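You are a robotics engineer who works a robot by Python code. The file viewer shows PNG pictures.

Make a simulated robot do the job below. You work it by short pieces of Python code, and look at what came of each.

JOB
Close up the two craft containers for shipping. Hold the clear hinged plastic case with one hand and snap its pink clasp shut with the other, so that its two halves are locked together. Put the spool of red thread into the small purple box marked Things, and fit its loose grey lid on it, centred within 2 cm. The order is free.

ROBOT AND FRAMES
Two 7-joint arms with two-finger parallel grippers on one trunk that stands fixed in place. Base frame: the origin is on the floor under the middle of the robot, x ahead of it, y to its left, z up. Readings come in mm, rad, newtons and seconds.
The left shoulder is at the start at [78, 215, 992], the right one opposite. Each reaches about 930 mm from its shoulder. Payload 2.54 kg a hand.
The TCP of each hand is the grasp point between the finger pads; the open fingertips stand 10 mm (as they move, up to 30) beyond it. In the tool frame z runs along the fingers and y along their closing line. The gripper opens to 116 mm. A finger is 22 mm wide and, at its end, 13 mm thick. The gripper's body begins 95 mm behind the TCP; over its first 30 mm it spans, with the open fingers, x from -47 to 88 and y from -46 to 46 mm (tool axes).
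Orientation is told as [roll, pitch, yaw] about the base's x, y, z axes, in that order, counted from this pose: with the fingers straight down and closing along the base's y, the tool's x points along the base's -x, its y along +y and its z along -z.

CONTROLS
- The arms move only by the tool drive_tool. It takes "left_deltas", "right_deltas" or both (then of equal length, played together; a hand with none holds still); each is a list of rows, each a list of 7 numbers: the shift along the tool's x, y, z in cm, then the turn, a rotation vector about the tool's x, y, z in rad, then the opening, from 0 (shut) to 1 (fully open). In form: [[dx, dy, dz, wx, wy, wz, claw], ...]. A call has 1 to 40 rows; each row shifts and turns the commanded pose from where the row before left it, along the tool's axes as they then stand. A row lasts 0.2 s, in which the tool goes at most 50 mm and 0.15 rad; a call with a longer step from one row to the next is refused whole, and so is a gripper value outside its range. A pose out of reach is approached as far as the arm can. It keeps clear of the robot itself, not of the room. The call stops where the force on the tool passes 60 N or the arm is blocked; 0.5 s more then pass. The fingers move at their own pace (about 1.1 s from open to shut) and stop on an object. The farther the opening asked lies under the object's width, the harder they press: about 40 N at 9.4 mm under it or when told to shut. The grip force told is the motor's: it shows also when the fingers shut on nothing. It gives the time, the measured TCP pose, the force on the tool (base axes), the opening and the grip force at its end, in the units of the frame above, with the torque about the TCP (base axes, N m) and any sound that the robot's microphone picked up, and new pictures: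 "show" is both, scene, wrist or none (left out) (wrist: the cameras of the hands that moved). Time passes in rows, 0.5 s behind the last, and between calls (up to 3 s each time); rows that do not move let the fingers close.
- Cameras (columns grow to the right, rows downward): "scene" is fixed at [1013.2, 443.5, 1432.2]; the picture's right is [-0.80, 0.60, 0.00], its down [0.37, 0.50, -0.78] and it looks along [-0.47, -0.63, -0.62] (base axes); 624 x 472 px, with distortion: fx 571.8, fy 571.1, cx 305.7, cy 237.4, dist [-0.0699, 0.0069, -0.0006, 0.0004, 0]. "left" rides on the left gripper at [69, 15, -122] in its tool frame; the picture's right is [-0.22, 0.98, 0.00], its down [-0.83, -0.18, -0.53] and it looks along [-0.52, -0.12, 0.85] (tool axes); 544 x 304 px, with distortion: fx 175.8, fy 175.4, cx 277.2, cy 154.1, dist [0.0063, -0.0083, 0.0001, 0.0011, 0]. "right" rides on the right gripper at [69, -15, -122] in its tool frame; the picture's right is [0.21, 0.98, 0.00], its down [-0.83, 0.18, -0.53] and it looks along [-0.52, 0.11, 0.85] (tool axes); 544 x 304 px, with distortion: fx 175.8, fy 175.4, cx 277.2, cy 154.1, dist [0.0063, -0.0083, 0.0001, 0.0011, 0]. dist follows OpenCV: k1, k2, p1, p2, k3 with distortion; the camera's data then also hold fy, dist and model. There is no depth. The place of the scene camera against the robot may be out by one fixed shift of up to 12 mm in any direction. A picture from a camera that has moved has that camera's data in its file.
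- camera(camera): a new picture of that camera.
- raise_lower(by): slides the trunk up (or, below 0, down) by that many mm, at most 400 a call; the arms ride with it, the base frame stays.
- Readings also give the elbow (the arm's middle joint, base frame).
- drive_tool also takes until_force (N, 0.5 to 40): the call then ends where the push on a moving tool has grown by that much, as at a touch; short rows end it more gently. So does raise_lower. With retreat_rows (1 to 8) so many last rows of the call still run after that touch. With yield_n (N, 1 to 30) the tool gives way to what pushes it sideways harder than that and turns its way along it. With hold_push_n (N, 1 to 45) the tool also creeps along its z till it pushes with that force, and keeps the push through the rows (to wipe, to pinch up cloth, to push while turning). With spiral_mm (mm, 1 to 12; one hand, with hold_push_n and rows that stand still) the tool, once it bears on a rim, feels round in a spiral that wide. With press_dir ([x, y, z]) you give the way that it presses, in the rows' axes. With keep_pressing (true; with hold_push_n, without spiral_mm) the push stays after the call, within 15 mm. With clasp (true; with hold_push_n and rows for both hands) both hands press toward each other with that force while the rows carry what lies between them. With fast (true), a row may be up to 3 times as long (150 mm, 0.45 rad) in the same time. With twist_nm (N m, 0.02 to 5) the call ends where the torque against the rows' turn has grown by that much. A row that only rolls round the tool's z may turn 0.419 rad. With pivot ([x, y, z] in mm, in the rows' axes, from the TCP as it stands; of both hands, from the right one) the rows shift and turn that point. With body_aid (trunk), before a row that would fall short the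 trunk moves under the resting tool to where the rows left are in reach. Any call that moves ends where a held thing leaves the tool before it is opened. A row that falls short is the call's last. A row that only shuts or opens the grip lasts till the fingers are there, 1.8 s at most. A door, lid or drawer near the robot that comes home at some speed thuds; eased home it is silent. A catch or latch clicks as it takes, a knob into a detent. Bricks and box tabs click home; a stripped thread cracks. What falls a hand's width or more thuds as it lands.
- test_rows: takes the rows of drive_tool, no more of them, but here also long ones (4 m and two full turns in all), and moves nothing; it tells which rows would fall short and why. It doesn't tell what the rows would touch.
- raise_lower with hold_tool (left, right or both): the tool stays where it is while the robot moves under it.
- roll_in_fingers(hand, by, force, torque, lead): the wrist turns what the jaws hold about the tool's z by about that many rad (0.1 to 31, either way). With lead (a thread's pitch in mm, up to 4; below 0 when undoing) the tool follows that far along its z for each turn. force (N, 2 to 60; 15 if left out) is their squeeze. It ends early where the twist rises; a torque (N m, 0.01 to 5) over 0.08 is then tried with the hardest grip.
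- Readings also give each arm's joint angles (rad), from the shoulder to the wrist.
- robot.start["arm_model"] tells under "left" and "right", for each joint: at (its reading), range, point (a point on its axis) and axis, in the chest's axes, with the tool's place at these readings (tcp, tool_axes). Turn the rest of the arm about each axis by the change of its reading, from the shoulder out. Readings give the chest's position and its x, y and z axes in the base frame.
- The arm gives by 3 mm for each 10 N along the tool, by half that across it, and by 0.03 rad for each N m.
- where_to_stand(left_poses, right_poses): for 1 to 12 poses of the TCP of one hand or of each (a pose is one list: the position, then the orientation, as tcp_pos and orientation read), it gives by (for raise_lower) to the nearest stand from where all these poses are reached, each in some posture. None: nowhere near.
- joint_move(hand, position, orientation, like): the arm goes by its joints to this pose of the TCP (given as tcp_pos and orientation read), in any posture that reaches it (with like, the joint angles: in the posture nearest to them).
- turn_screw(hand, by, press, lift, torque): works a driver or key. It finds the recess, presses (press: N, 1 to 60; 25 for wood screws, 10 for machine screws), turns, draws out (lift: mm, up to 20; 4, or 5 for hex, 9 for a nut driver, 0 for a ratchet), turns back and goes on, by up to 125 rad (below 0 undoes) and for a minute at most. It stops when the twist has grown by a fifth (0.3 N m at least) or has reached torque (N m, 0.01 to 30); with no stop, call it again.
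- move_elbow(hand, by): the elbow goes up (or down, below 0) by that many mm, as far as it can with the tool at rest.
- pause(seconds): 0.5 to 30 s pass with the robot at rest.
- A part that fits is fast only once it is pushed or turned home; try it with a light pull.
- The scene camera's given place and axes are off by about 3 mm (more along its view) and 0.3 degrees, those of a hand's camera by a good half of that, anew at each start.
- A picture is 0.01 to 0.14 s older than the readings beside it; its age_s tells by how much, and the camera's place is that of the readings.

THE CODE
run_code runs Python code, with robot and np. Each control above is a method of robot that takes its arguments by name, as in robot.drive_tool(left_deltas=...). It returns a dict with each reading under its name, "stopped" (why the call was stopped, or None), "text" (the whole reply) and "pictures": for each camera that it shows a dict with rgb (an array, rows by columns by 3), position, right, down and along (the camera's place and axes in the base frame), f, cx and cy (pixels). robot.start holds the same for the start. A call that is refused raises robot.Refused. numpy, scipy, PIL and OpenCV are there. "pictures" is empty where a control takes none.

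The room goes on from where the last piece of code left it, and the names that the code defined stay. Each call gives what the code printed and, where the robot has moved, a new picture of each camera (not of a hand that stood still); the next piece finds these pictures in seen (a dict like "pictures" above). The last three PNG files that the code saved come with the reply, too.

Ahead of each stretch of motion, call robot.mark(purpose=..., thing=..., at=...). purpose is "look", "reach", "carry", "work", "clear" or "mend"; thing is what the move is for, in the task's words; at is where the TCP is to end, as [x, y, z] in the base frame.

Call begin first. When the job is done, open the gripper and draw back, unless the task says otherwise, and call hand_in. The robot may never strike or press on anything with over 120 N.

Request:
begin()

```text
The code runs in /workdir/runs/start0.
time: 0.0
left_tcp_pos: [471.7, 91.9, 1091.8]
left_orientation: [0.001, -0.001, 0.0]
left_wrist_force: [-0.3, -0.8, -0.5]
left_moment: [-0.01, 0.02, -0.02]
left_grip_width: 116.2
left_grasp_force: 0.1
left_joint angles: [2.166, 0.496, -1.415, 1.501, -1.03, 2.011, -1.97]
left_elbow: [339.6, 364.7, 1173.0]
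right_tcp_pos: [426.7, -225.1, 1082.0]
right_orientation: [-0.001, -0.001, -0.003]
right_wrist_force: [-0.5, -1.0, -0.3]
right_moment: [0.03, 0.05, 0.0]
right_grip_width: 116.2
right_grasp_force: 0.0
right_joint angles: [-0.424, 2.347, 1.035, 1.733, -0.785, 1.813, -2.321]
right_elbow: [192.9, -454.4, 1221.0]
trunk travel left (down, up): [-229.0, 60.0]
chest position: [47.6, -0.3, 992.2]
chest axes: [[1.0, -0.0002, 0.0], [0.0002, 1.0, 0.0], [0.0, 0.0, 1.0]]
at 0 s; pictures: scene, right, left
```

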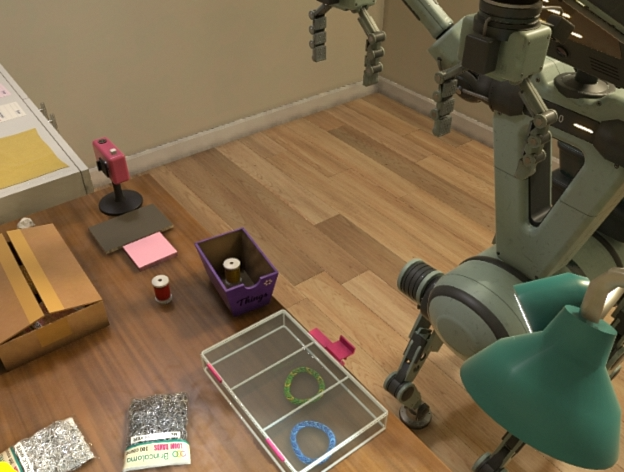

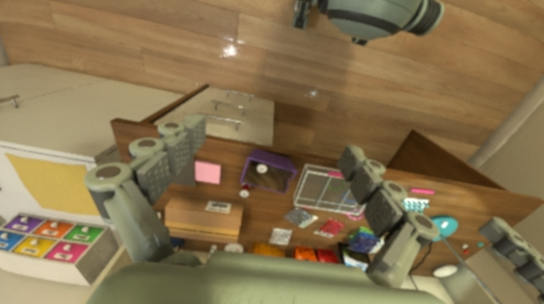

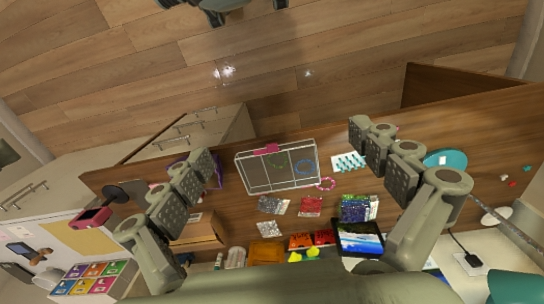

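```python
from PIL import Image
import cv2, json
S=robot.start
print(S.keys())
print(S['arm_model'])
P0=S['pictures']
for k,v in P0.items():
    print(k,{a:b for a,b in v.items() if a!='rgb'})
def crop(p,box,sc,name):
    rgb=p['rgb'] if isinstance(p,dict) else p
    im=Image.fromarray(np.asarray(rgb).astype(np.uint8)).crop(box)
    im=im.resize((int(im.width*sc),int(im.height*sc)),Image.BICUBIC); im.save(name)
crop(P0['scene'],(70,180,300,330),5,'a.png')
crop(P0['scene'],(190,290,410,472),5,'b.png')
crop(P0['left'],(200,120,370,220),6,'c.png')
```

```text
dict_keys(['stopped', 'text', 'time', 'left_tcp_pos', 'left_orientation', 'left_wrist_force', 'left_moment', 'left_grip_width', 'left_grasp_force', 'left_joint angles', 'left_elbow', 'right_tcp_pos', 'right_orientation', 'right_wrist_force', 'right_moment', 'right_grip_width', 'right_grasp_force', 'right_joint angles', 'right_elbow', 'trunk travel left (down, up)', 'chest position', 'chest axes', 'pictures', 'arm_model'])
{'left': {'at': [2.16683, 0.49532, -1.41511, 1.50081, -1.03044, 2.00992, -1.97013], 'range': [[-1.15192, 2.96706], [-0.40143, 2.56563], [-2.56563, 2.56563], [0.03491, 2.51327], [-2.86234, 2.86234], [-2.00713, 2.00713], [-3.00197, 3.00197]], 'point': [[30.0, 150.6, 0.0], [30.0, 215.0, 0.0], [106.5, 264.9, 51.9], [290.9, 364.0, 180.7], [343.2, 283.9, 236.3], [424.6, 91.2, 334.7], [424.6, 91.1, 279.7]], 'axis': [[0.0, -1.0, 0.0], [-0.5614, 0.0, 0.8276], [-0.7281, -0.4753, -0.4939], [0.6156, -0.1364, -0.7762], [-0.3517, 0.8338, -0.4255], [0.9215, 0.3885, -0.0004], [0.0002, 0.0004, 1.0]], 'slides': [False, False, False, False, False, False, False], 'tcp': [424.5, 91.1, 99.7], 'tool_axes': [[-1.0, 0.0003, 0.0002], [0.0003, 1.0, -0.0004], [-0.0002, -0.0004, -1.0]]}, 'right': {'at': [-0.42412, 2.34694, 1.03428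, 1.73241, -0.7854, 1.81375, -2.32076], 'range': [[-1.15192, 2.96706], [-0.40143, 2.56563], [-2.56563, 2.56563], [0.03491, 2.51327], [-2.86234, 2.86234], [-2.00713, 2.00713], [-3.00197, 3.00197]], 'point': [[30.0, -150.6, 0.0], [30.0, -215.0, 0.0], [60.3, -289.9, 67.0], [145.3, -452.7, 230.5], [225.3, -387.7, 270.4], [378.5, -223.8, 326.2], [378.6, -223.8, 271.2]], 'axis': [[0.0, -1.0, 0.0], [-0.9114, 0.0, 0.4115], [0.2883, -0.7136, 0.6385], [-0.6332, 0.3581, 0.6861], [0.6625, 0.7091, 0.2414], [-0.7306, 0.6828, -0.0002], [0.0007, 0.0004, -1.0]], 'slides': [False, False, False, False, False, False, False], 'tcp': [378.7, -223.7, 91.2], 'tool_axes': [[-1.0, 0.0016, -0.0007], [0.0016, 1.0, 0.0004], [0.0007, 0.0004, -1.0]]}}
scene {'position': array([1013.2,  443.5, 1432.2]), 'right': array([-0.803 ,  0.5959,  0.    ]), 'down': array([ 0.3694,  0.4978, -0.7847]), 'along': array([-0.4676, -0.6301, -0.6199]), 'f': 571.8, 'cx': 305.7, 'cy': 237.4, 'fy': 571.1, 'dist': array([-0.0699,  0.0069, -0.0006,  0.0004,  0.    ]), 'model': 'radial', 'age_s': 0.014}
right {'position': array([ 357.7, -238.3, 1206.1]), 'right': array([-0.2133,  0.977 ,  0.0011]), 'down': array([0.826 , 0.1798, 0.5342]), 'along': array([ 0.5217,  0.1148, -0.8454]), 'f': 175.8, 'cx': 277.2, 'cy': 154.1, 'fy': 175.4, 'dist': array([ 0.0063, -0.0083,  0.0001,  0.0011,  0.    ]), 'model': 'radial', 'age_s': 0.036}
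left {'position': array([ 404.6,  106. , 1215.1]), 'right': array([ 0.2152,  0.9766, -0.0015]), 'down': array([ 0.8253, -0.181 ,  0.5349]), 'along': array([ 0.522 , -0.1164, -0.8449]), 'f': 175.8, 'cx': 277.2, 'cy': 154.1, 'fy': 175.4, 'dist': array([ 0.0063, -0.0083,  0.0001,  0.0011,  0.    ]), 'model': 'radial', 'age_s': 0.038}
at 0 s; pictures: a.png, b.png, c.png
```

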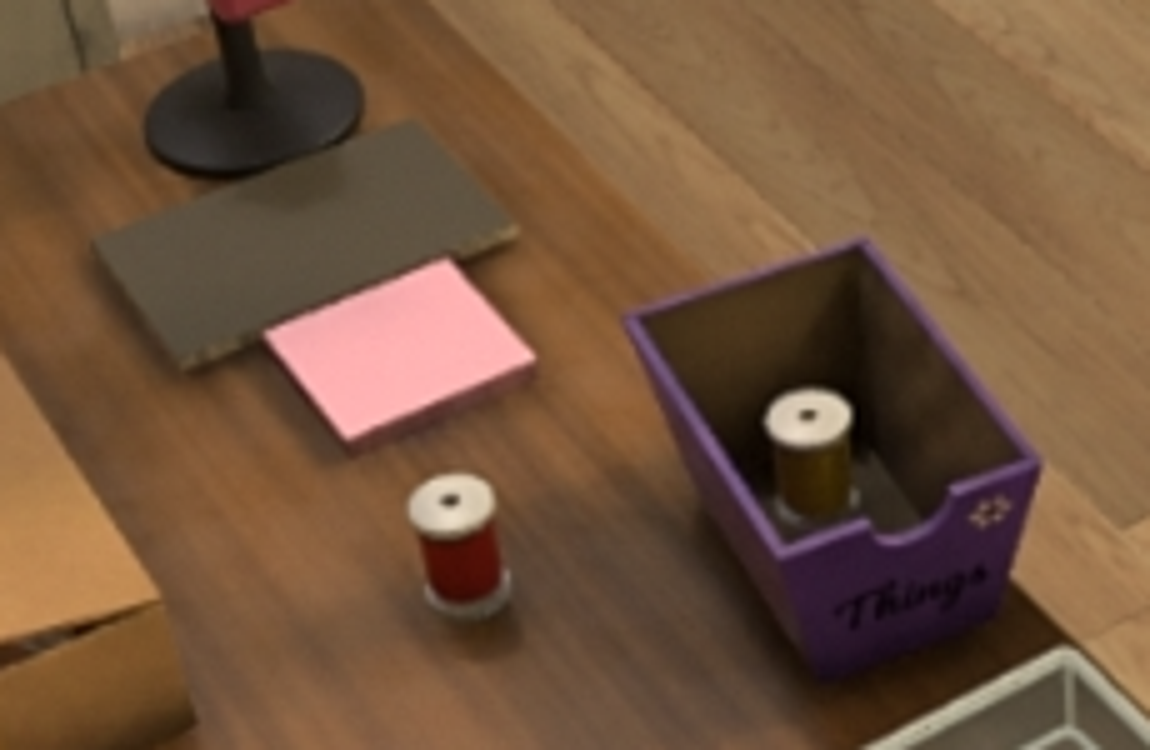

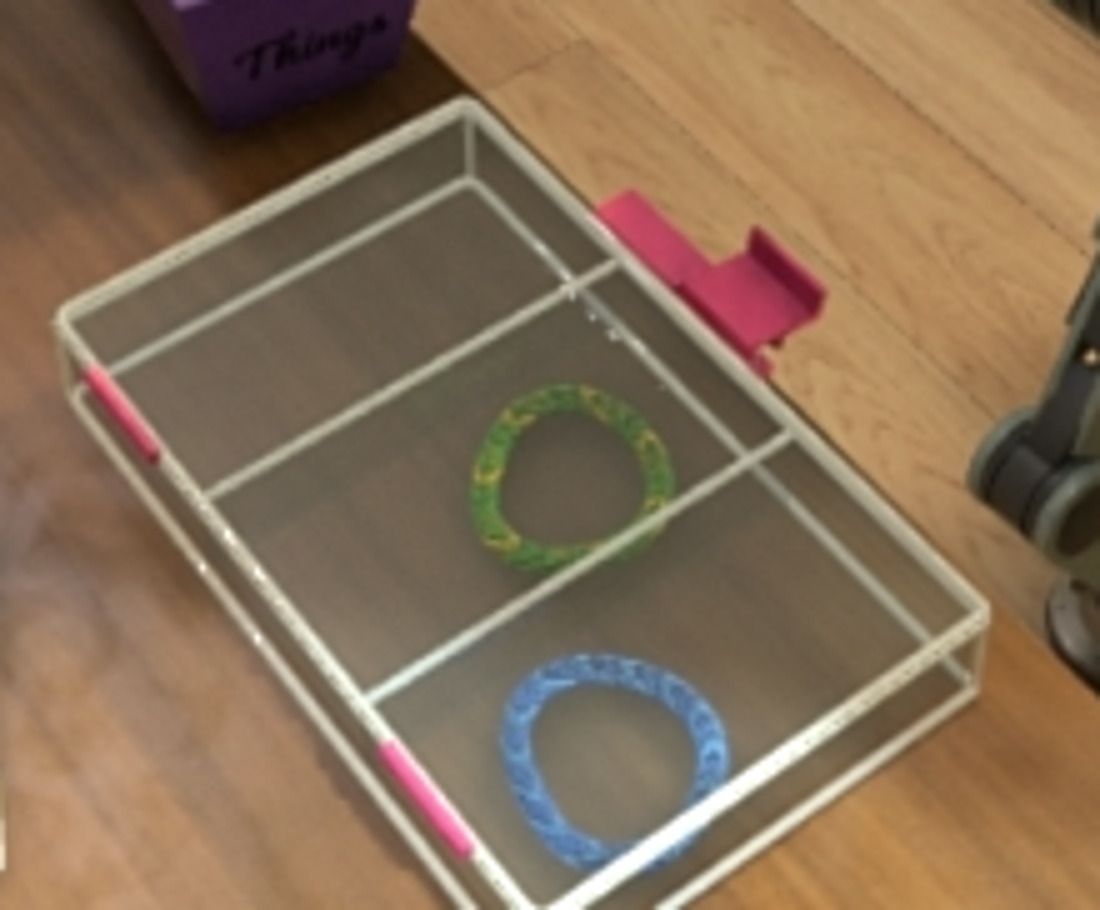

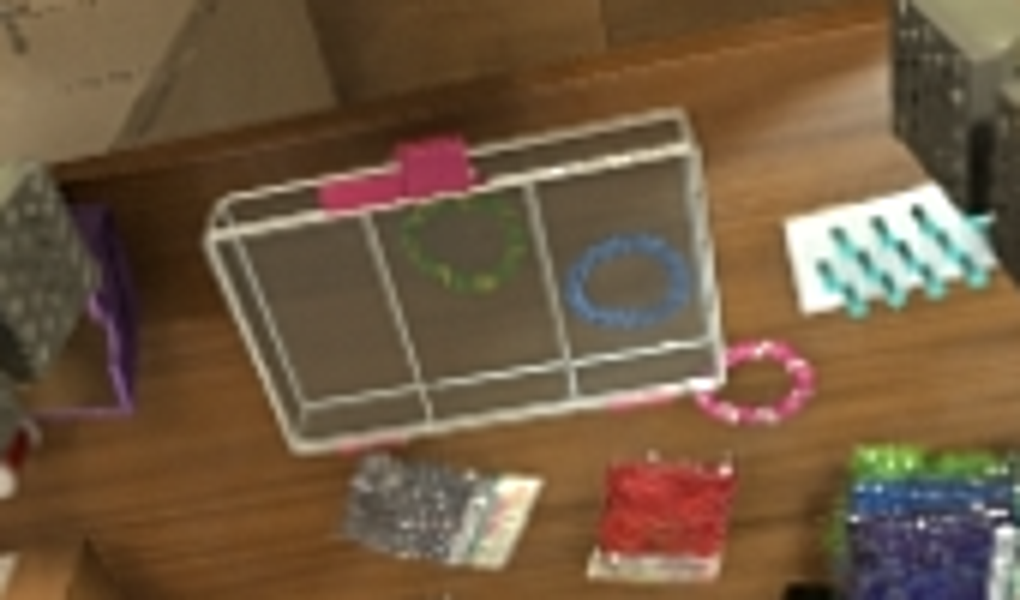

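```python
def avg(cam,n=8):
    ps=[robot.camera(camera=cam)['pictures'][cam] for i in range(n)]
    p=dict(ps[-1]); p['rgb']=np.mean([np.asarray(q['rgb']).astype(float) for q in ps],0)
    return p
A0={c:avg(c) for c in ['scene','left','right']}
crop(A0['right'],(170,130,380,230),6,'a.png')
crop(A0['scene'],(295,315,365,380),14,'b.png')
crop(A0['left'],(70,140,240,240),6,'c.png')
```

```text
at 0 s; pictures: a.png, b.png, c.png
```

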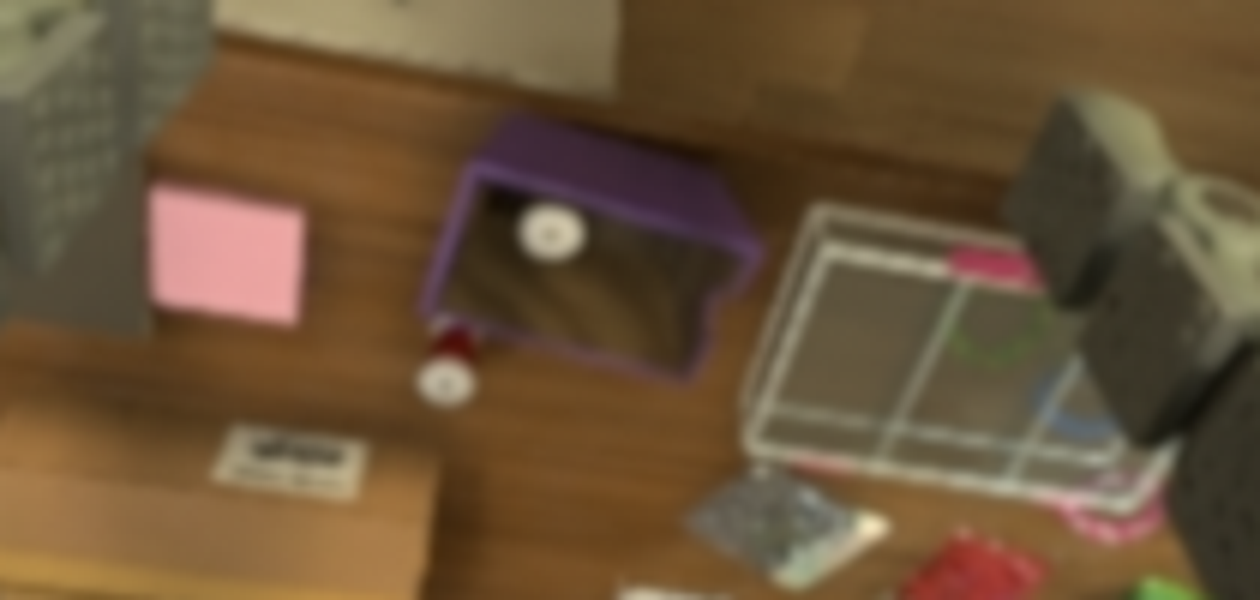

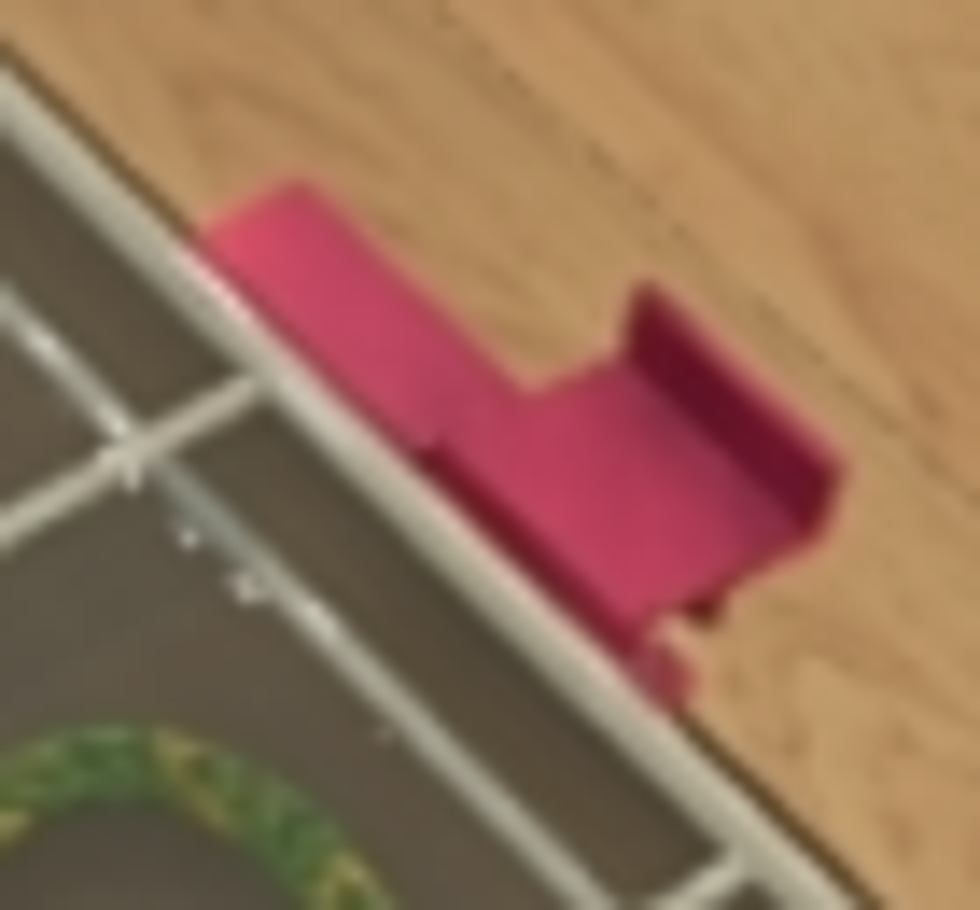

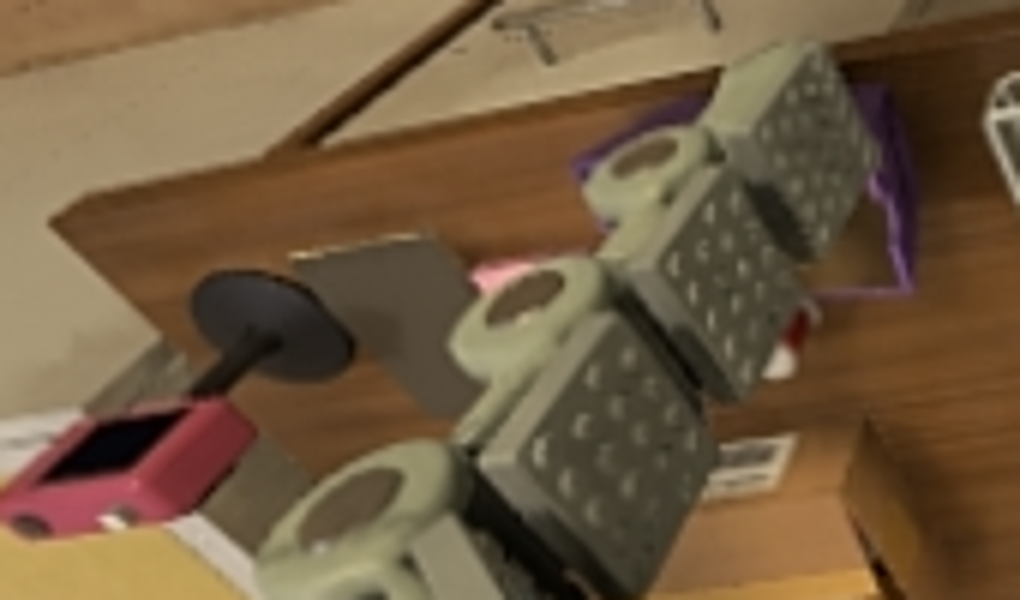

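```python
from scipy.spatial.transform import Rotation as Rot
np.set_printoptions(precision=1,suppress=True,linewidth=150)
def KK(p): return np.array([[p['f'],0,p['cx']],[0,p.get('fy',p['f']),p['cy']],[0,0,1.]])
def RC(p): return np.array([p['right'],p['down'],p['along']],float)
def ray(p,uv):
    n=cv2.undistortPoints(np.array([[uv]],float),KK(p),np.array(p['dist'],float))[0,0]
    d=RC(p).T@np.array([n[0],n[1],1]); return np.array(p['position'],float),d/np.linalg.norm(d)
def proj(p,X):
    X=np.atleast_2d(np.array(X,float)); Xc=(X-p['position'])@RC(p).T
    uv,_=cv2.projectPoints(Xc,np.zeros(3),np.zeros(3),KK(p),np.array(p['dist'],float)); return uv[:,0]
def onz(p,uv,z):
    o,d=ray(p,uv); return o+d*(z-o[2])/d[2]
def tri(*obs):
    A=np.zeros((3,3));b=np.zeros(3);rs=[]
    for p,uv in obs:
        o,d=ray(p,uv);M=np.eye(3)-np.outer(d,d);A+=M;b+=M@o;rs.append((o,M))
    X=np.linalg.solve(A,b); return X,np.array([np.linalg.norm(M@(X-o)) for o,M in rs])
def uvc(box,sc): return lambda X,Y:(box[0]+X/sc-.5,box[1]+Y/sc-.5)
sa=uvc((70,180),5); sb=uvc((190,290),5); lc=uvc((200,120),6); ra=uvc((170,130),6); sb2=uvc((295,315),14); lc2=uvc((70,140),6)
s,l,r=A0['scene'],A0['left'],A0['right']
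T={
'case top near right':[(s,sb(465,102)),(l,lc(210,238)),(r,ra(826,250))],
'case top far right':[(s,sb(60,320)),(l,lc(297,448)),(r,ra(752,445))],
'case top near left':[(s,sb(986,612)),(l,lc(692,150))],
'case bot near left':[(s,sb(974,690)),(l,lc(682,113))],
'case bot near right':[(s,sb(472,180)),(l,lc(222,203)),(r,ra(818,207))],
'div1 near':[(s,sb(622,262)),(l,lc(366,214)),(r,ra(963,283))],
'div2 near':[(s,sb(795,432)),(l,lc(530,183))],
'spool top':[(s,sa(452,501)),(r,ra(446,384)),(l,lc2(778,364))],
'gold top':[(s,sa(808,414)),(r,ra(551,233))],
'box NR':[(s,sa(865,239)),(r,ra(472,165)),(l,lc2(573,163))],
'box FR':[(s,sa(626,318)),(r,ra(420,312))],
'box FL':[(s,sa(782,556)),(r,ra(692,380)),(l,lc2(910,294))],
'box NL':[(s,sa(1040,462)),(r,ra(760,247))],
'pad NR':[(s,sa(447,257)),(r,ra(150,184))],
'pad FR':[(s,sa(265,333)),(r,ra(152,304))],
'pad FL':[(s,sa(349,441)),(r,ra(297,326))],
'pad NL':[(s,sa(535,357)),(r,ra(305,210))],
'lid NR':[(s,sa(414,120)),(l,lc2(291,260))],
'lid NL':[(s,sa(518,226)),(l,lc2(428,237))],
'lid FL':[(s,sa(181,360)),(r,ra(150,337))],
'clasp tip R':[(s,sb2(648,281)),(l,lc(397,147))],
'clasp tip L':[(s,sb2(845,465)),(l,lc(464,137))],
'tab R':[(s,sb2(300,178)),(l,lc(319,185)),(r,ra(955,248))],
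}
for k,v in T.items(): print(k,*tri(*v))
```

```text
case top near right [661.8 -82.2 784.7] [5.9 1.8 4.3]
case top far right [807.6 -81.2 784.5] [4.6 0.3 4.7]
case top near left [661.8 153.4 787.7] [3. 3.]
case bot near left [661.6 154.4 751.9] [3.7 3.7]
case bot near right [661.1 -82.1 750. ] [4.9 0.9 5.2]
div1 near [664.4  -3.8 784.4] [2.  2.1 0.5]
div2 near [663.9  77.  786.5] [2.7 2.7]
spool top [ 791.5 -256.7  790.1] [3.9 3.7 2.4]
gold top [ 673.7 -220.2  794.6] [4.6 4.6]
box NR [ 622.8 -262.   821.3] [4.6 4.2 1.3]
box FR [ 712.9 -274.2  820.8] [3.1 3.1]
box FL [ 729.1 -137.9  823.3] [4.4 5.8 1.4]
box NL [ 640.2 -126.9  822.5] [4.9 4.9]
pad NR [ 718.2 -427.8  753. ] [4.4 4.4]
pad FR [ 796.2 -425.4  756.4] [1.6 1.6]
pad FL [ 795.7 -346.3  757.3] [2.6 2.6]
pad NL [ 718.  -348.6  754.5] [5.7 5.7]
lid NR [ 688.9 -530.7  750.7] [0.9 0.9]
lid NL [ 687.9 -434.9  754. ] [0.2 0.2]
lid FL [ 826.8 -430.1  753.5] [3.5 3.5]
clasp tip R [628.5  19.4 794.8] [5.4 5.4]
clasp tip L [628.9  51.2 796.1] [4.7 4.7]
tab R [643.3 -20.5 787.4] [5.4 2.5 3. ]
at 0 s; pictures: none, as the robot has not moved
```

```python
from scipy.optimize import least_squares
def adj(p,x):
    q=dict(p); R=Rot.from_rotvec(np.array(x[3:6])).as_matrix()
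    q['position']=np.array(p['position'])+x[:3]
    for k in ['right','down','along']: q[k]=R@np.array(p[k])
    return q
def res(x):
    cs={id(s):adj(s,x[0:6]),id(l):adj(l,x[6:12]),id(r):adj(r,x[12:18])}
    out=[]
    for k,v in T.items():
        obs=[(cs[id(p)],uv) for p,uv in v]; X,_=tri(*obs)
        for p,uv in obs:
            o,d=ray(p,uv); e=(X-o)-d*((X-o)@d); out+=list(e/1.0)
    out+=list(x[0:3]/7)+list(x[3:6]/0.004)+list(x[6:9]/1.5)+list(x[9:12]/0.003)+list(x[12:15]/1.5)+list(x[15:18]/0.003)
    return np.array(out)
o=least_squares(res,np.zeros(18),loss='soft_l1',x_scale=[1,1,1,.001,.001,.001]*3)
x=o.x; print(x[:3],x[3:6]*1000,x[6:9],x[9:12]*1000,x[12:15],x[15:]*1000)
cs={id(s):adj(s,x[0:6]),id(l):adj(l,x[6:12]),id(r):adj(r,x[12:18])}
xs=x[:6].copy()
for k,v in T.items(): print(k,*tri(*[(cs[id(p)],uv) for p,uv in v]))
s1=cs[id(s)];l1=cs[id(l)];r1=cs[id(r)]
crop(A0['left'],(240,132,300,166),18,'a.png')
crop(A0['scene'],(80,195,185,275),10,'b.png')
crop(A0['scene'],(185,220,290,325),9,'c.png')
```

```text
[-4.4  5.3  0.5] [-1.6 -0.5 -6.1] [-0.1 -0.4 -0.5] [ 1.1  2.2 -0.8] [0.3 0.2 0.5] [ 0.6 -1.5  1.8]
case top near right [657.6 -79.5 787.5] [0.9 0.7 0.2]
case top far right [802.4 -78.8 787.3] [0.7 1.  1.2]
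case top near left [657.5 156.3 788.8] [0.8 0.8]
case bot near left [657.4 157.3 753. ] [0. 0.]
case bot near right [657.1 -79.3 752.9] [0.3 1.3 1.2]
div1 near [660.7  -1.4 786.7] [3.5 0.4 3.8]
div2 near [659.   80.2 788.4] [0.8 0.8]
spool top [ 785.3 -252.7  794.1] [1.4 1.8 2.6]
gold top [ 668.5 -216.4  798.3] [0.2 0.2]
box NR [ 618.  -257.3  825.4] [0.2 0.7 0.7]
box FR [ 706.8 -270.   825.1] [0.9 0.9]
box FL [ 724.  -135.   826.4] [0.7 1.7 1.8]
box NL [ 635.7 -123.5  825. ] [0.2 0.2]
pad NR [ 711.6 -421.1  759.5] [0.7 0.7]
pad FR [ 788.9 -419.1  762.5] [1.7 1.7]
pad FL [ 789.  -341.3  762.6] [0.9 0.9]
pad NL [ 711.9 -343.3  759.9] [1.8 1.8]
lid NR [ 681.4 -517.4  758.1] [0.4 0.4]
lid NL [ 680.7 -423.7  760.8] [1.1 1.1]
lid FL [ 819.3 -423.9  759.6] [0.3 0.3]
clasp tip R [623.5  23.3 797.6] [1.8 1.8]
clasp tip L [624.1  54.8 798.5] [1. 1.]
tab R [639.7 -18.  789.8] [0.2 1.2 1.1]
at 0 s; pictures: a.png, b.png, c.png
```

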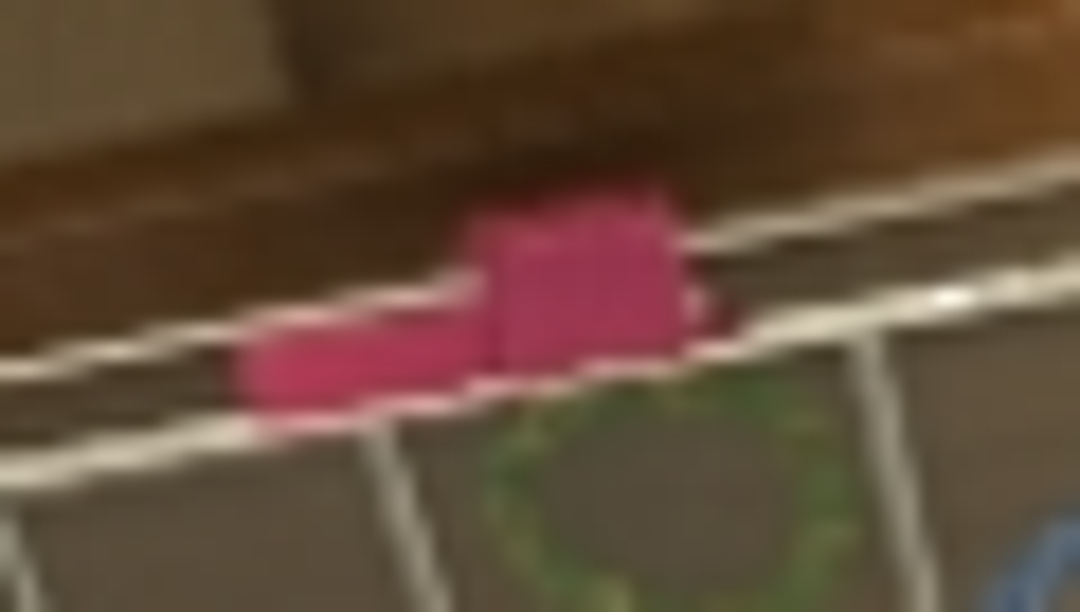

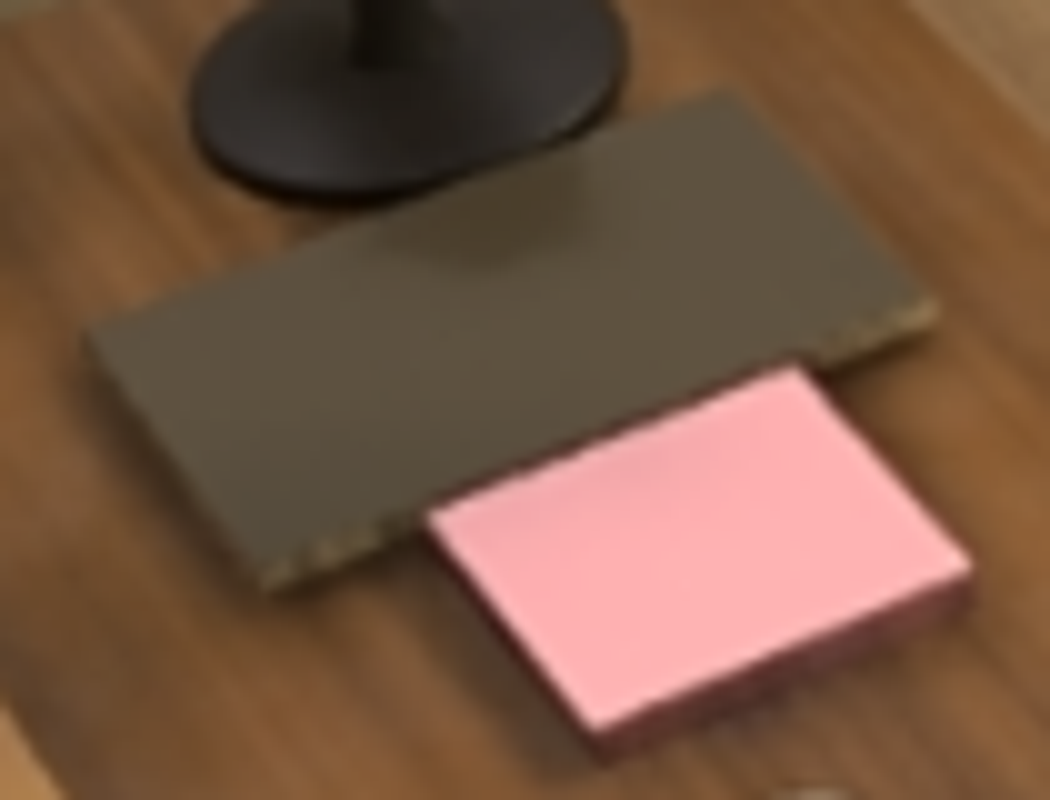

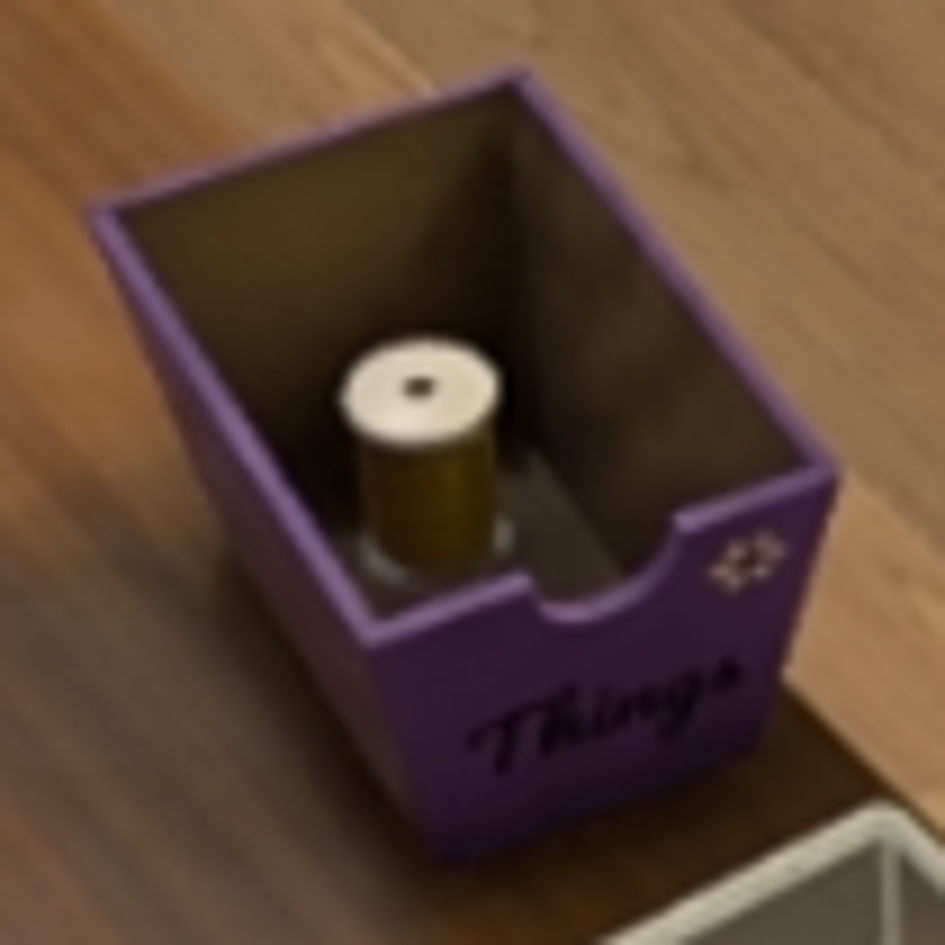

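```python
def ony(p,uv,y):
    o,d=ray(p,uv); return o+d*(y-o[1])/d[1]
def onx(p,uv,x):
    o,d=ray(p,uv); return o+d*(x-o[0])/d[0]
sc_=uvc((185,220),9); sl=uvc((80,195),10)
print('box bottom',onz(s1,sc_(447,868),751),onz(s1,sc_(752,757),751),onz(r1,ra(518,115),751),onz(r1,ra(715,172),751))
print('lid',[onz(s1,sl(*q),759.5) for q in [(728,88),(935,298),(262,575),(86,338)]])
print('pad',[onz(s1,sl(*q),761) for q in [(793,362),(972,568),(597,732),(428,517)]])
print('base',[onz(s1,sl(*q),755) for q in [(192,110),(250,178),(350,197),(450,183),(550,140),(626,50),(250,25)]])
print('clasp L',[ony(s1,sb2(*q),55) for q in [(845,465),(812,540),(725,590),(712,625),(690,612),(650,625),(630,645)]])
print('clasp R',[ony(s1,sb2(*q),23) for q in [(648,281),(622,350),(530,392),(435,440),(420,462)]])
crop(A0['scene'],(420,0,580,190),6,'a.png')
crop(A0['scene'],(295,0,400,95),9,'b.png')
crop(A0['scene'],(80,125,160,225),9,'c.png')
```

```text
box bottom [ 709.4 -146.8  751. ] [ 648.8 -137.1  751. ] [ 634.8 -242.4  751. ] [ 647.  -137.3  751. ]
lid [array([ 681.6, -516.8,  759.5]), array([ 680. , -424.8,  759.5]), array([ 819.9, -423.1,  759.5]), array([ 820.4, -514.6,  759.5])]
pad [array([ 712.3, -420.8,  761. ]), array([ 713.1, -343.1,  761. ]), array([ 788.3, -342.1,  761. ]), array([ 788.5, -418.6,  761. ])]
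base [array([ 773. , -584.4,  755. ]), array([ 772.3, -553.4,  755. ]), array([ 758.3, -534.5,  755. ]), array([ 739.9, -526.6,  755. ]), array([ 717.1, -528.3,  755. ]), array([ 690.7, -549.4,  755. ]), array([ 751.3, -607.4,  755. ])]
clasp L [array([625.6,  55. , 800.6]), array([629.4,  55. , 791.6]), array([641.2,  55. , 792.1]), array([642.7,  55. , 787.7]), array([645.8,  55. , 792. ]), array([651.2,  55. , 793.9]), array([653.8,  55. , 792.7])]
clasp R [array([625.3,  23. , 800.1]), array([628.4,  23. , 791.4]), array([641. ,  23. , 793.4]), array([653.8,  23. , 794.7]), array([655.7,  23. , 792.6])]
at 0 s; pictures: a.png, b.png, c.png
```

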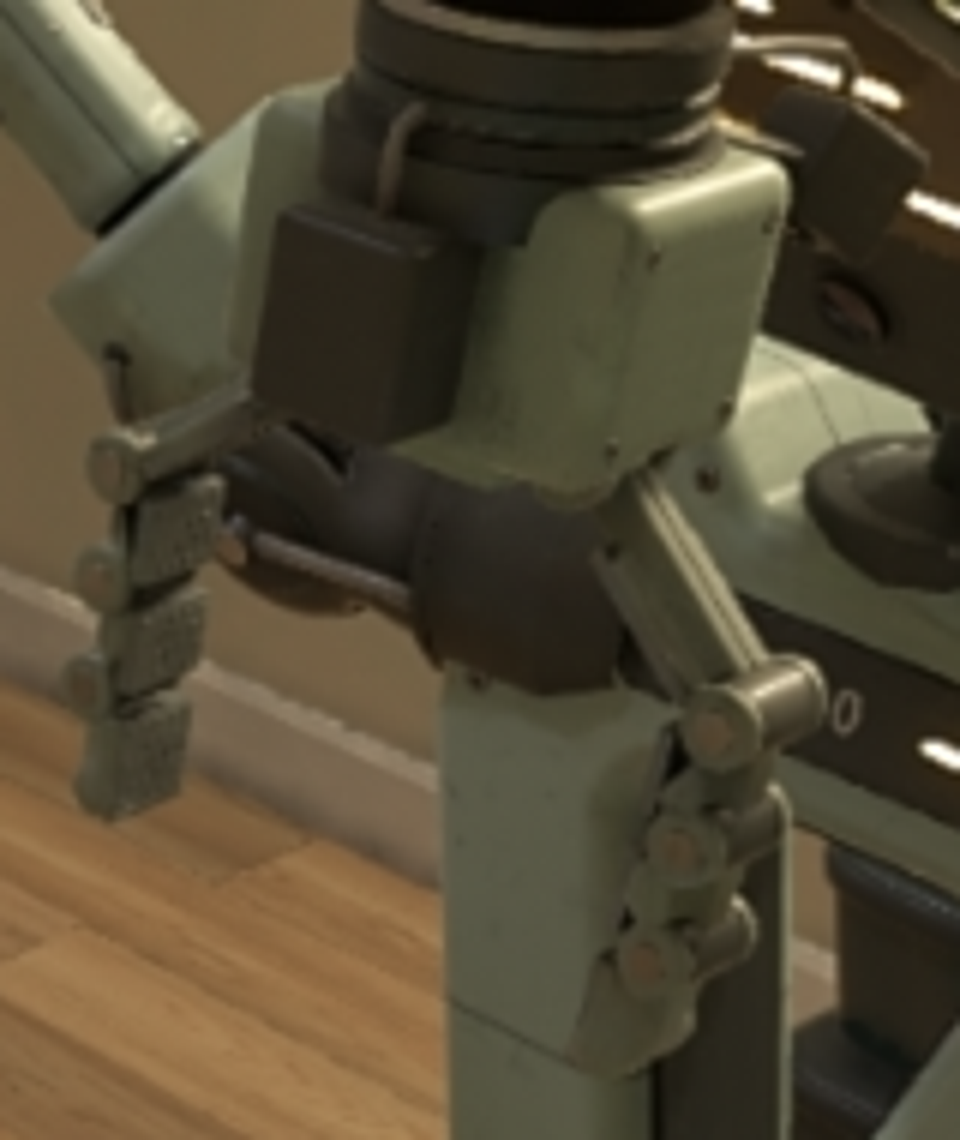

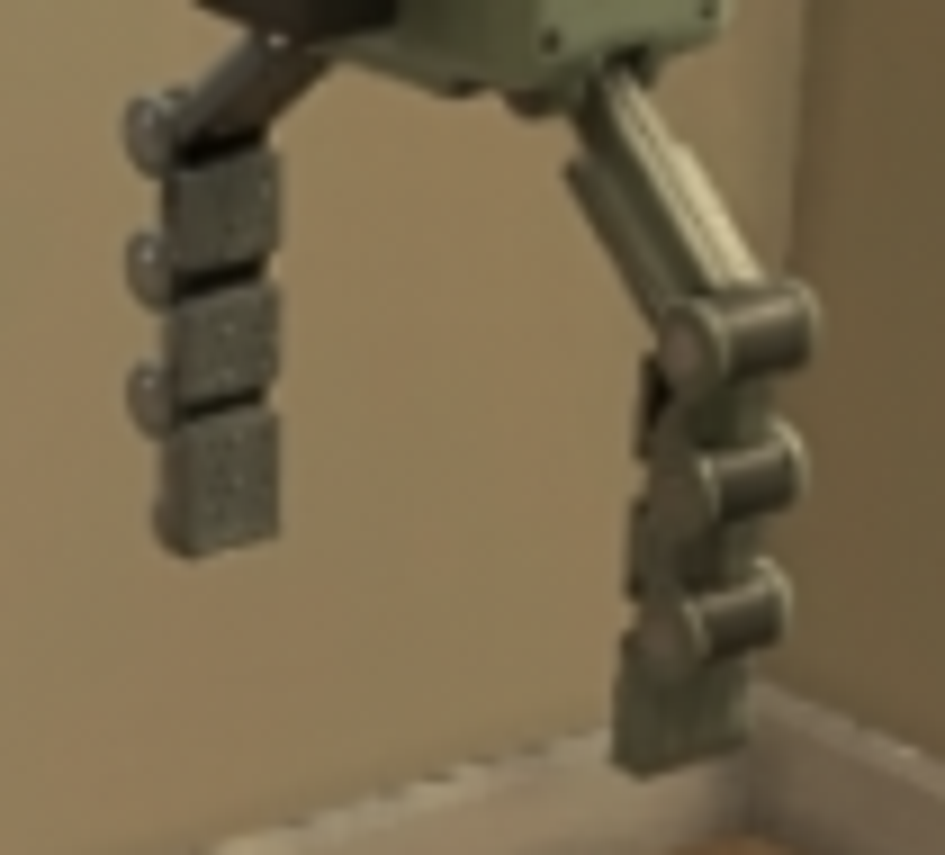

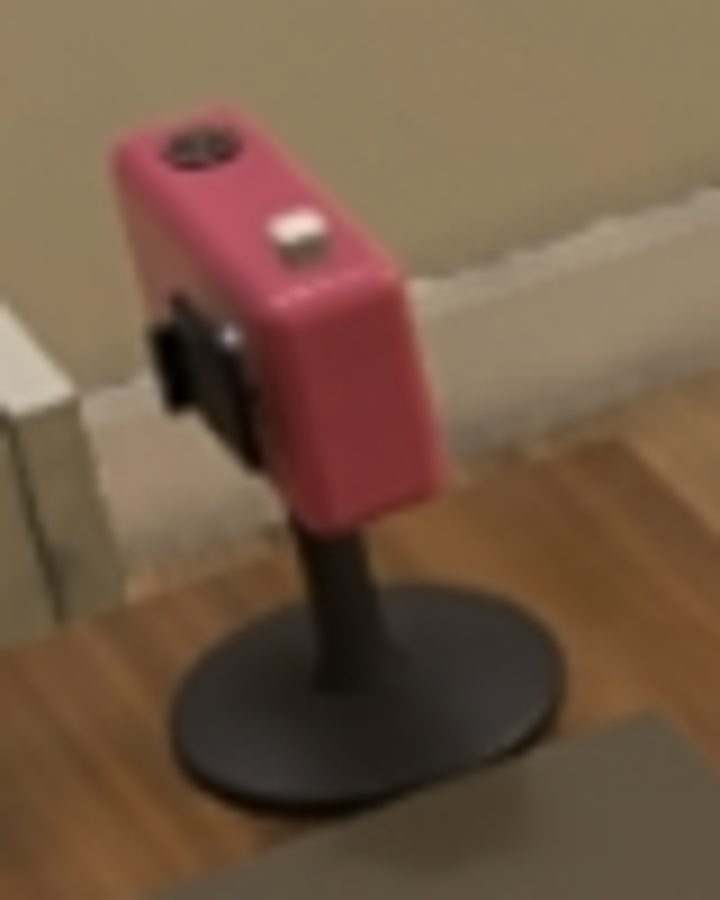

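```python
ga=uvc((420,0),6); gb=uvc((295,0),9); gc=uvc((80,125),9)
L0=np.array(S['left_tcp_pos']);R0=np.array(S['right_tcp_pos'])
for n,q,dx in [('k1R',(107,465),13),('k2R',(93,580),13),('k3R',(80,685),13),('k1L',(712,730),13),('k2L',(677,852),13),('k3L',(645,965),13),('tipR in',(110,822),11),('tipR out',(78,800),11),('tipL out',(620,1080),11),('tipL in',(570,1055),11),('link top',(620,480),5)]:
    print(n,onx(s1,ga(*q),L0[0]+dx)-L0)
for n,q,dx in [('k1R',(143,132),13),('k2R',(143,270),13),('k3R',(143,402),13),('k1L',(680,343),13),('k3L',(660,640),13),('tipR in',(190,558),11),('tipL out',(645,778),11),('tipL in',(613,758),11),('link top',(605,72),5)]:
    print(n,onx(s1,gb(*q),R0[0]+dx)-R0)
print('button',tri((s1,gc(298,228)),(l1,lc2(112,521))))
print('dial',tri((s1,gc(202,145)),(l1,lc2(30,524))))
print('cam bottom near-left',tri((s1,gc(445,485)),(l1,lc2(228,398))))
print('cam top near-left',tri((s1,gc(398,270)),(l1,lc2(140,485))))
print('carton',[onz(s1,q,751) for q in [(108,322),(3,366)]], tri((s1,sa(160,598)),(r1,ra(440,460))))
print('table edge',[onz(s1,q,751) for q in [(153,180),(212,234),(400,418),(455,468)]])
print('lamp',tri((s1,(575,310)),(l1,(480,300))))
RB=np.diag([-1.,1,-1])
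def Rm(rpy): return Rot.from_euler('xyz',rpy).as_matrix()@RB
def rpy(R): return Rot.from_matrix(R@RB.T).as_euler('xyz')
crop(A0['left'],(272,130,544,304),4,'a.png')
crop(A0['right'],(372,170,544,304),6,'b.png')
```

```text
k1R [ 13.  -75.4  67.9]
k2R [ 13.  -74.8  43.1]
k3R [ 13.  -74.3  19.6]
k1L [13.  68.7 67.5]
k2L [13.  68.2 42.9]
k3L [13.  67.8 19.1]
tipR in [ 11.  -62.6  -8.4]
tipR out [ 11.  -72.   -7.2]
tipL out [11.  67.8 -6.8]
tipL in [11.  56.3 -7.1]
link top [  5.   34.5 100.4]
k1R [ 13.  -71.5  69.2]
k2R [ 13.  -71.4  44.4]
k3R [ 13.  -71.2  20. ]
k1L [13.  71.1 69.9]
k3L [13.  70.9 19.7]
tipR in [ 11.  -59.3  -6.7]
tipL out [11.  67.3 -6.5]
tipL in [11.  59.  -5.7]
link top [  5.   41.  104.4]
button (array([ 729.7, -542.2,  891.5]), array([0.4, 0.4]))
dial (array([ 729.9, -601.1,  885.6]), array([0.1, 0.1]))
cam bottom near-left (array([ 716.2, -522.7,  829.5]), array([1.1, 1.1]))
cam top near-left (array([ 716.4, -522.1,  884.4]), array([0.7, 0.7]))
carton [array([ 883. , -258.7,  751. ]), array([1050.4, -267.3,  751. ])] (array([ 873. , -260.2,  784.8]), array([14.2, 14.2]))
table edge [array([ 637.2, -612.2,  751. ]), array([ 629.2, -361.2,  751. ]), array([628.8, 158.5, 751. ]), array([625.2, 256.5, 751. ])]
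lamp (array([ 698.6,  313. , 1137.7]), array([28.5, 28.5]))
at 0 s; pictures: a.png, b.png
```

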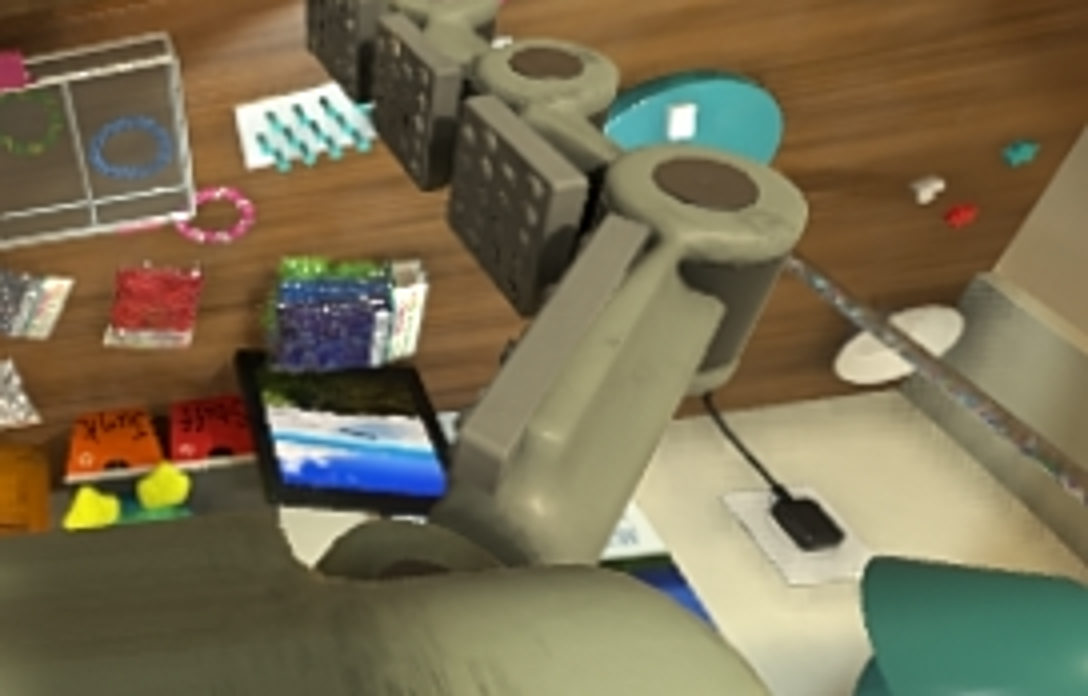

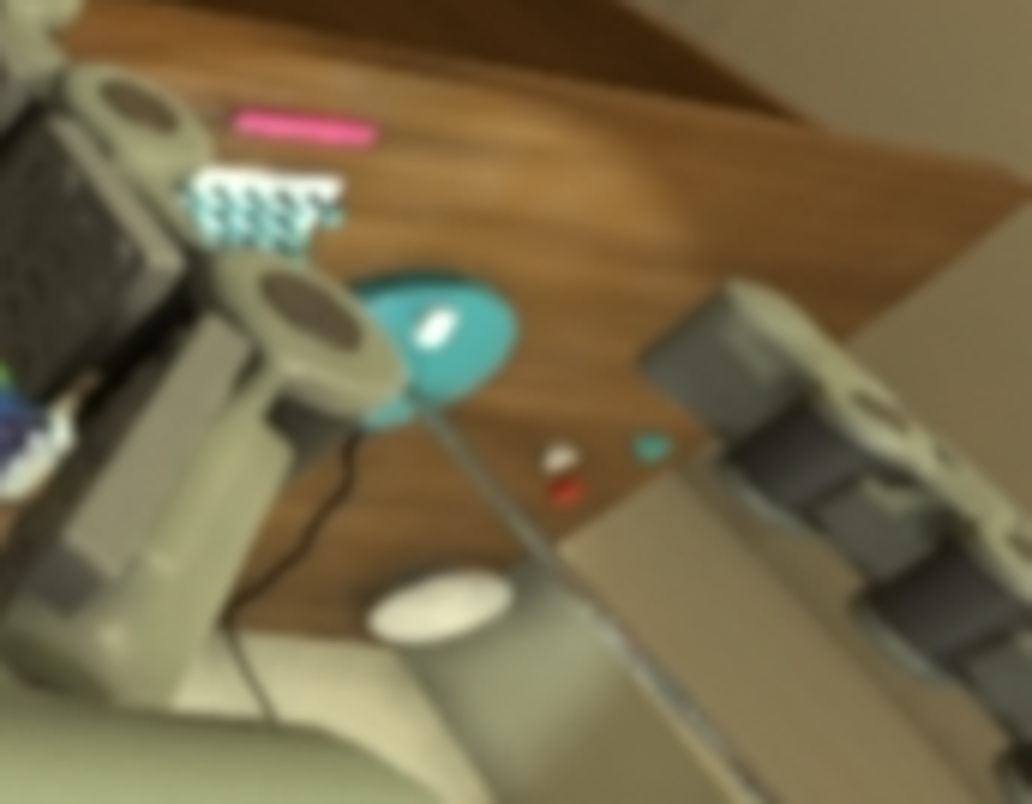

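```python
from scipy.spatial.transform import Slerp
from scipy.interpolate import PchipInterpolator, CubicSpline
last=dict(S)
def pose(h): return np.array(last[h+'_tcp_pos'],float),Rm(last[h+'_orientation'])
def rows_from(p0,R0,poses):
    rows=[];p,R=p0,R0
    for q,Q,g in poses:
        d=R.T@(q-p)/10; w=Rot.from_matrix(R.T@Q).as_rotvec()
        rows.append([*map(float,d),*map(float,w),float(np.clip(g,0,1))]); p,R=q,Q
    return rows
def path(h,wps,n=None,g0=None,vmax=42,wmax=0.13,start=None):
    p0,R0=pose(h) if start is None else start
    if g0 is None: g0=grip[h]
    P=np.array([p0]+[w[0] for w in wps],float); Rs=Rot.from_matrix([R0]+[w[1] for w in wps]); G=[g0]+[w[2] for w in wps]
    seg=[max(np.linalg.norm(P[i+1]-P[i])/vmax,(Rs[i].inv()*Rs[i+1]).magnitude()/wmax,1e-3) for i in range(len(wps))]
    t=np.r_[0,np.cumsum(seg)]; f=PchipInterpolator(t,P); slp=Slerp(t,Rs)
    m=n or max(2,int(np.ceil(t[-1]*1.15))+1)
    while True:
        v=np.minimum(np.minimum(np.arange(1,m+1),np.arange(m,0,-1))/3.,1); u=np.clip(np.cumsum(v)/v.sum()*t[-1],0,t[-1])
        poses=[(f(a),slp(a).as_matrix(),np.interp(a,t,G)) for a in u]
        rows=rows_from(p0,R0,poses); a=np.array(rows)
        if n or (np.linalg.norm(a[:,:3],axis=1).max()*10<=min(49,vmax*1.15) and np.linalg.norm(a[:,3:6],axis=1).max()<=0.147): return rows
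        m+=1
grip={'left':1.,'right':1.}
def drive(**k):
    o=robot.drive_tool(**k); last.update({a:b for a,b in o.items() if a!='pictures'})
    for h in ['left','right']:
        if k.get(h+'_deltas'): grip[h]=k[h+'_deltas'][-1][6]
    print(o['text']); return o
d2r=np.pi/180
RH=Rm([0,-25*d2r,40*d2r]); RL=Rm([0,-40*d2r,0])
hold_tip=np.array([722,-25,790.])
pR=hold_tip-RH[:,2]*29+[0,0,30]
pL=np.array([625,39,800.])-RL[:,2]*28+[-12,0,35]
print(pR,pL)
rr=path('right',[(np.array([620,-95,950.]),Rm([0,-18*d2r,28*d2r]),0.62),(pR,RH,0.5)],n=15)
rl=path('left',[(pL,RL,0)],n=15)
print(np.abs(rr).max(0),np.abs(rl).max(0))
print(robot.test_rows(left_deltas=rl,right_deltas=rr)['text'])
print('lamp',tri((s1,(515,285)),(l1,(489,270))))
```

```text
[712.6 -32.9 846.3] [595.   39.  856.4]
[2.5 1.5 3.  0.  0.  0.1 1. ] [0.8 0.4 2.  0.  0.1 0.  1. ]
right hand would fall short: row 10, 11, 12, 13, 14 (row 10: joint 1, 2 at its end (1 is at the shoulder); short by 9.0 mm and 0.017 rad; another posture of the arm reaches the last pose; with body_aid the robot looks for a place from which the rows are in reach)
lamp (array([ 668. ,  286.4, 1118.6]), array([6., 6.]))
at 0 s; pictures: scene
```

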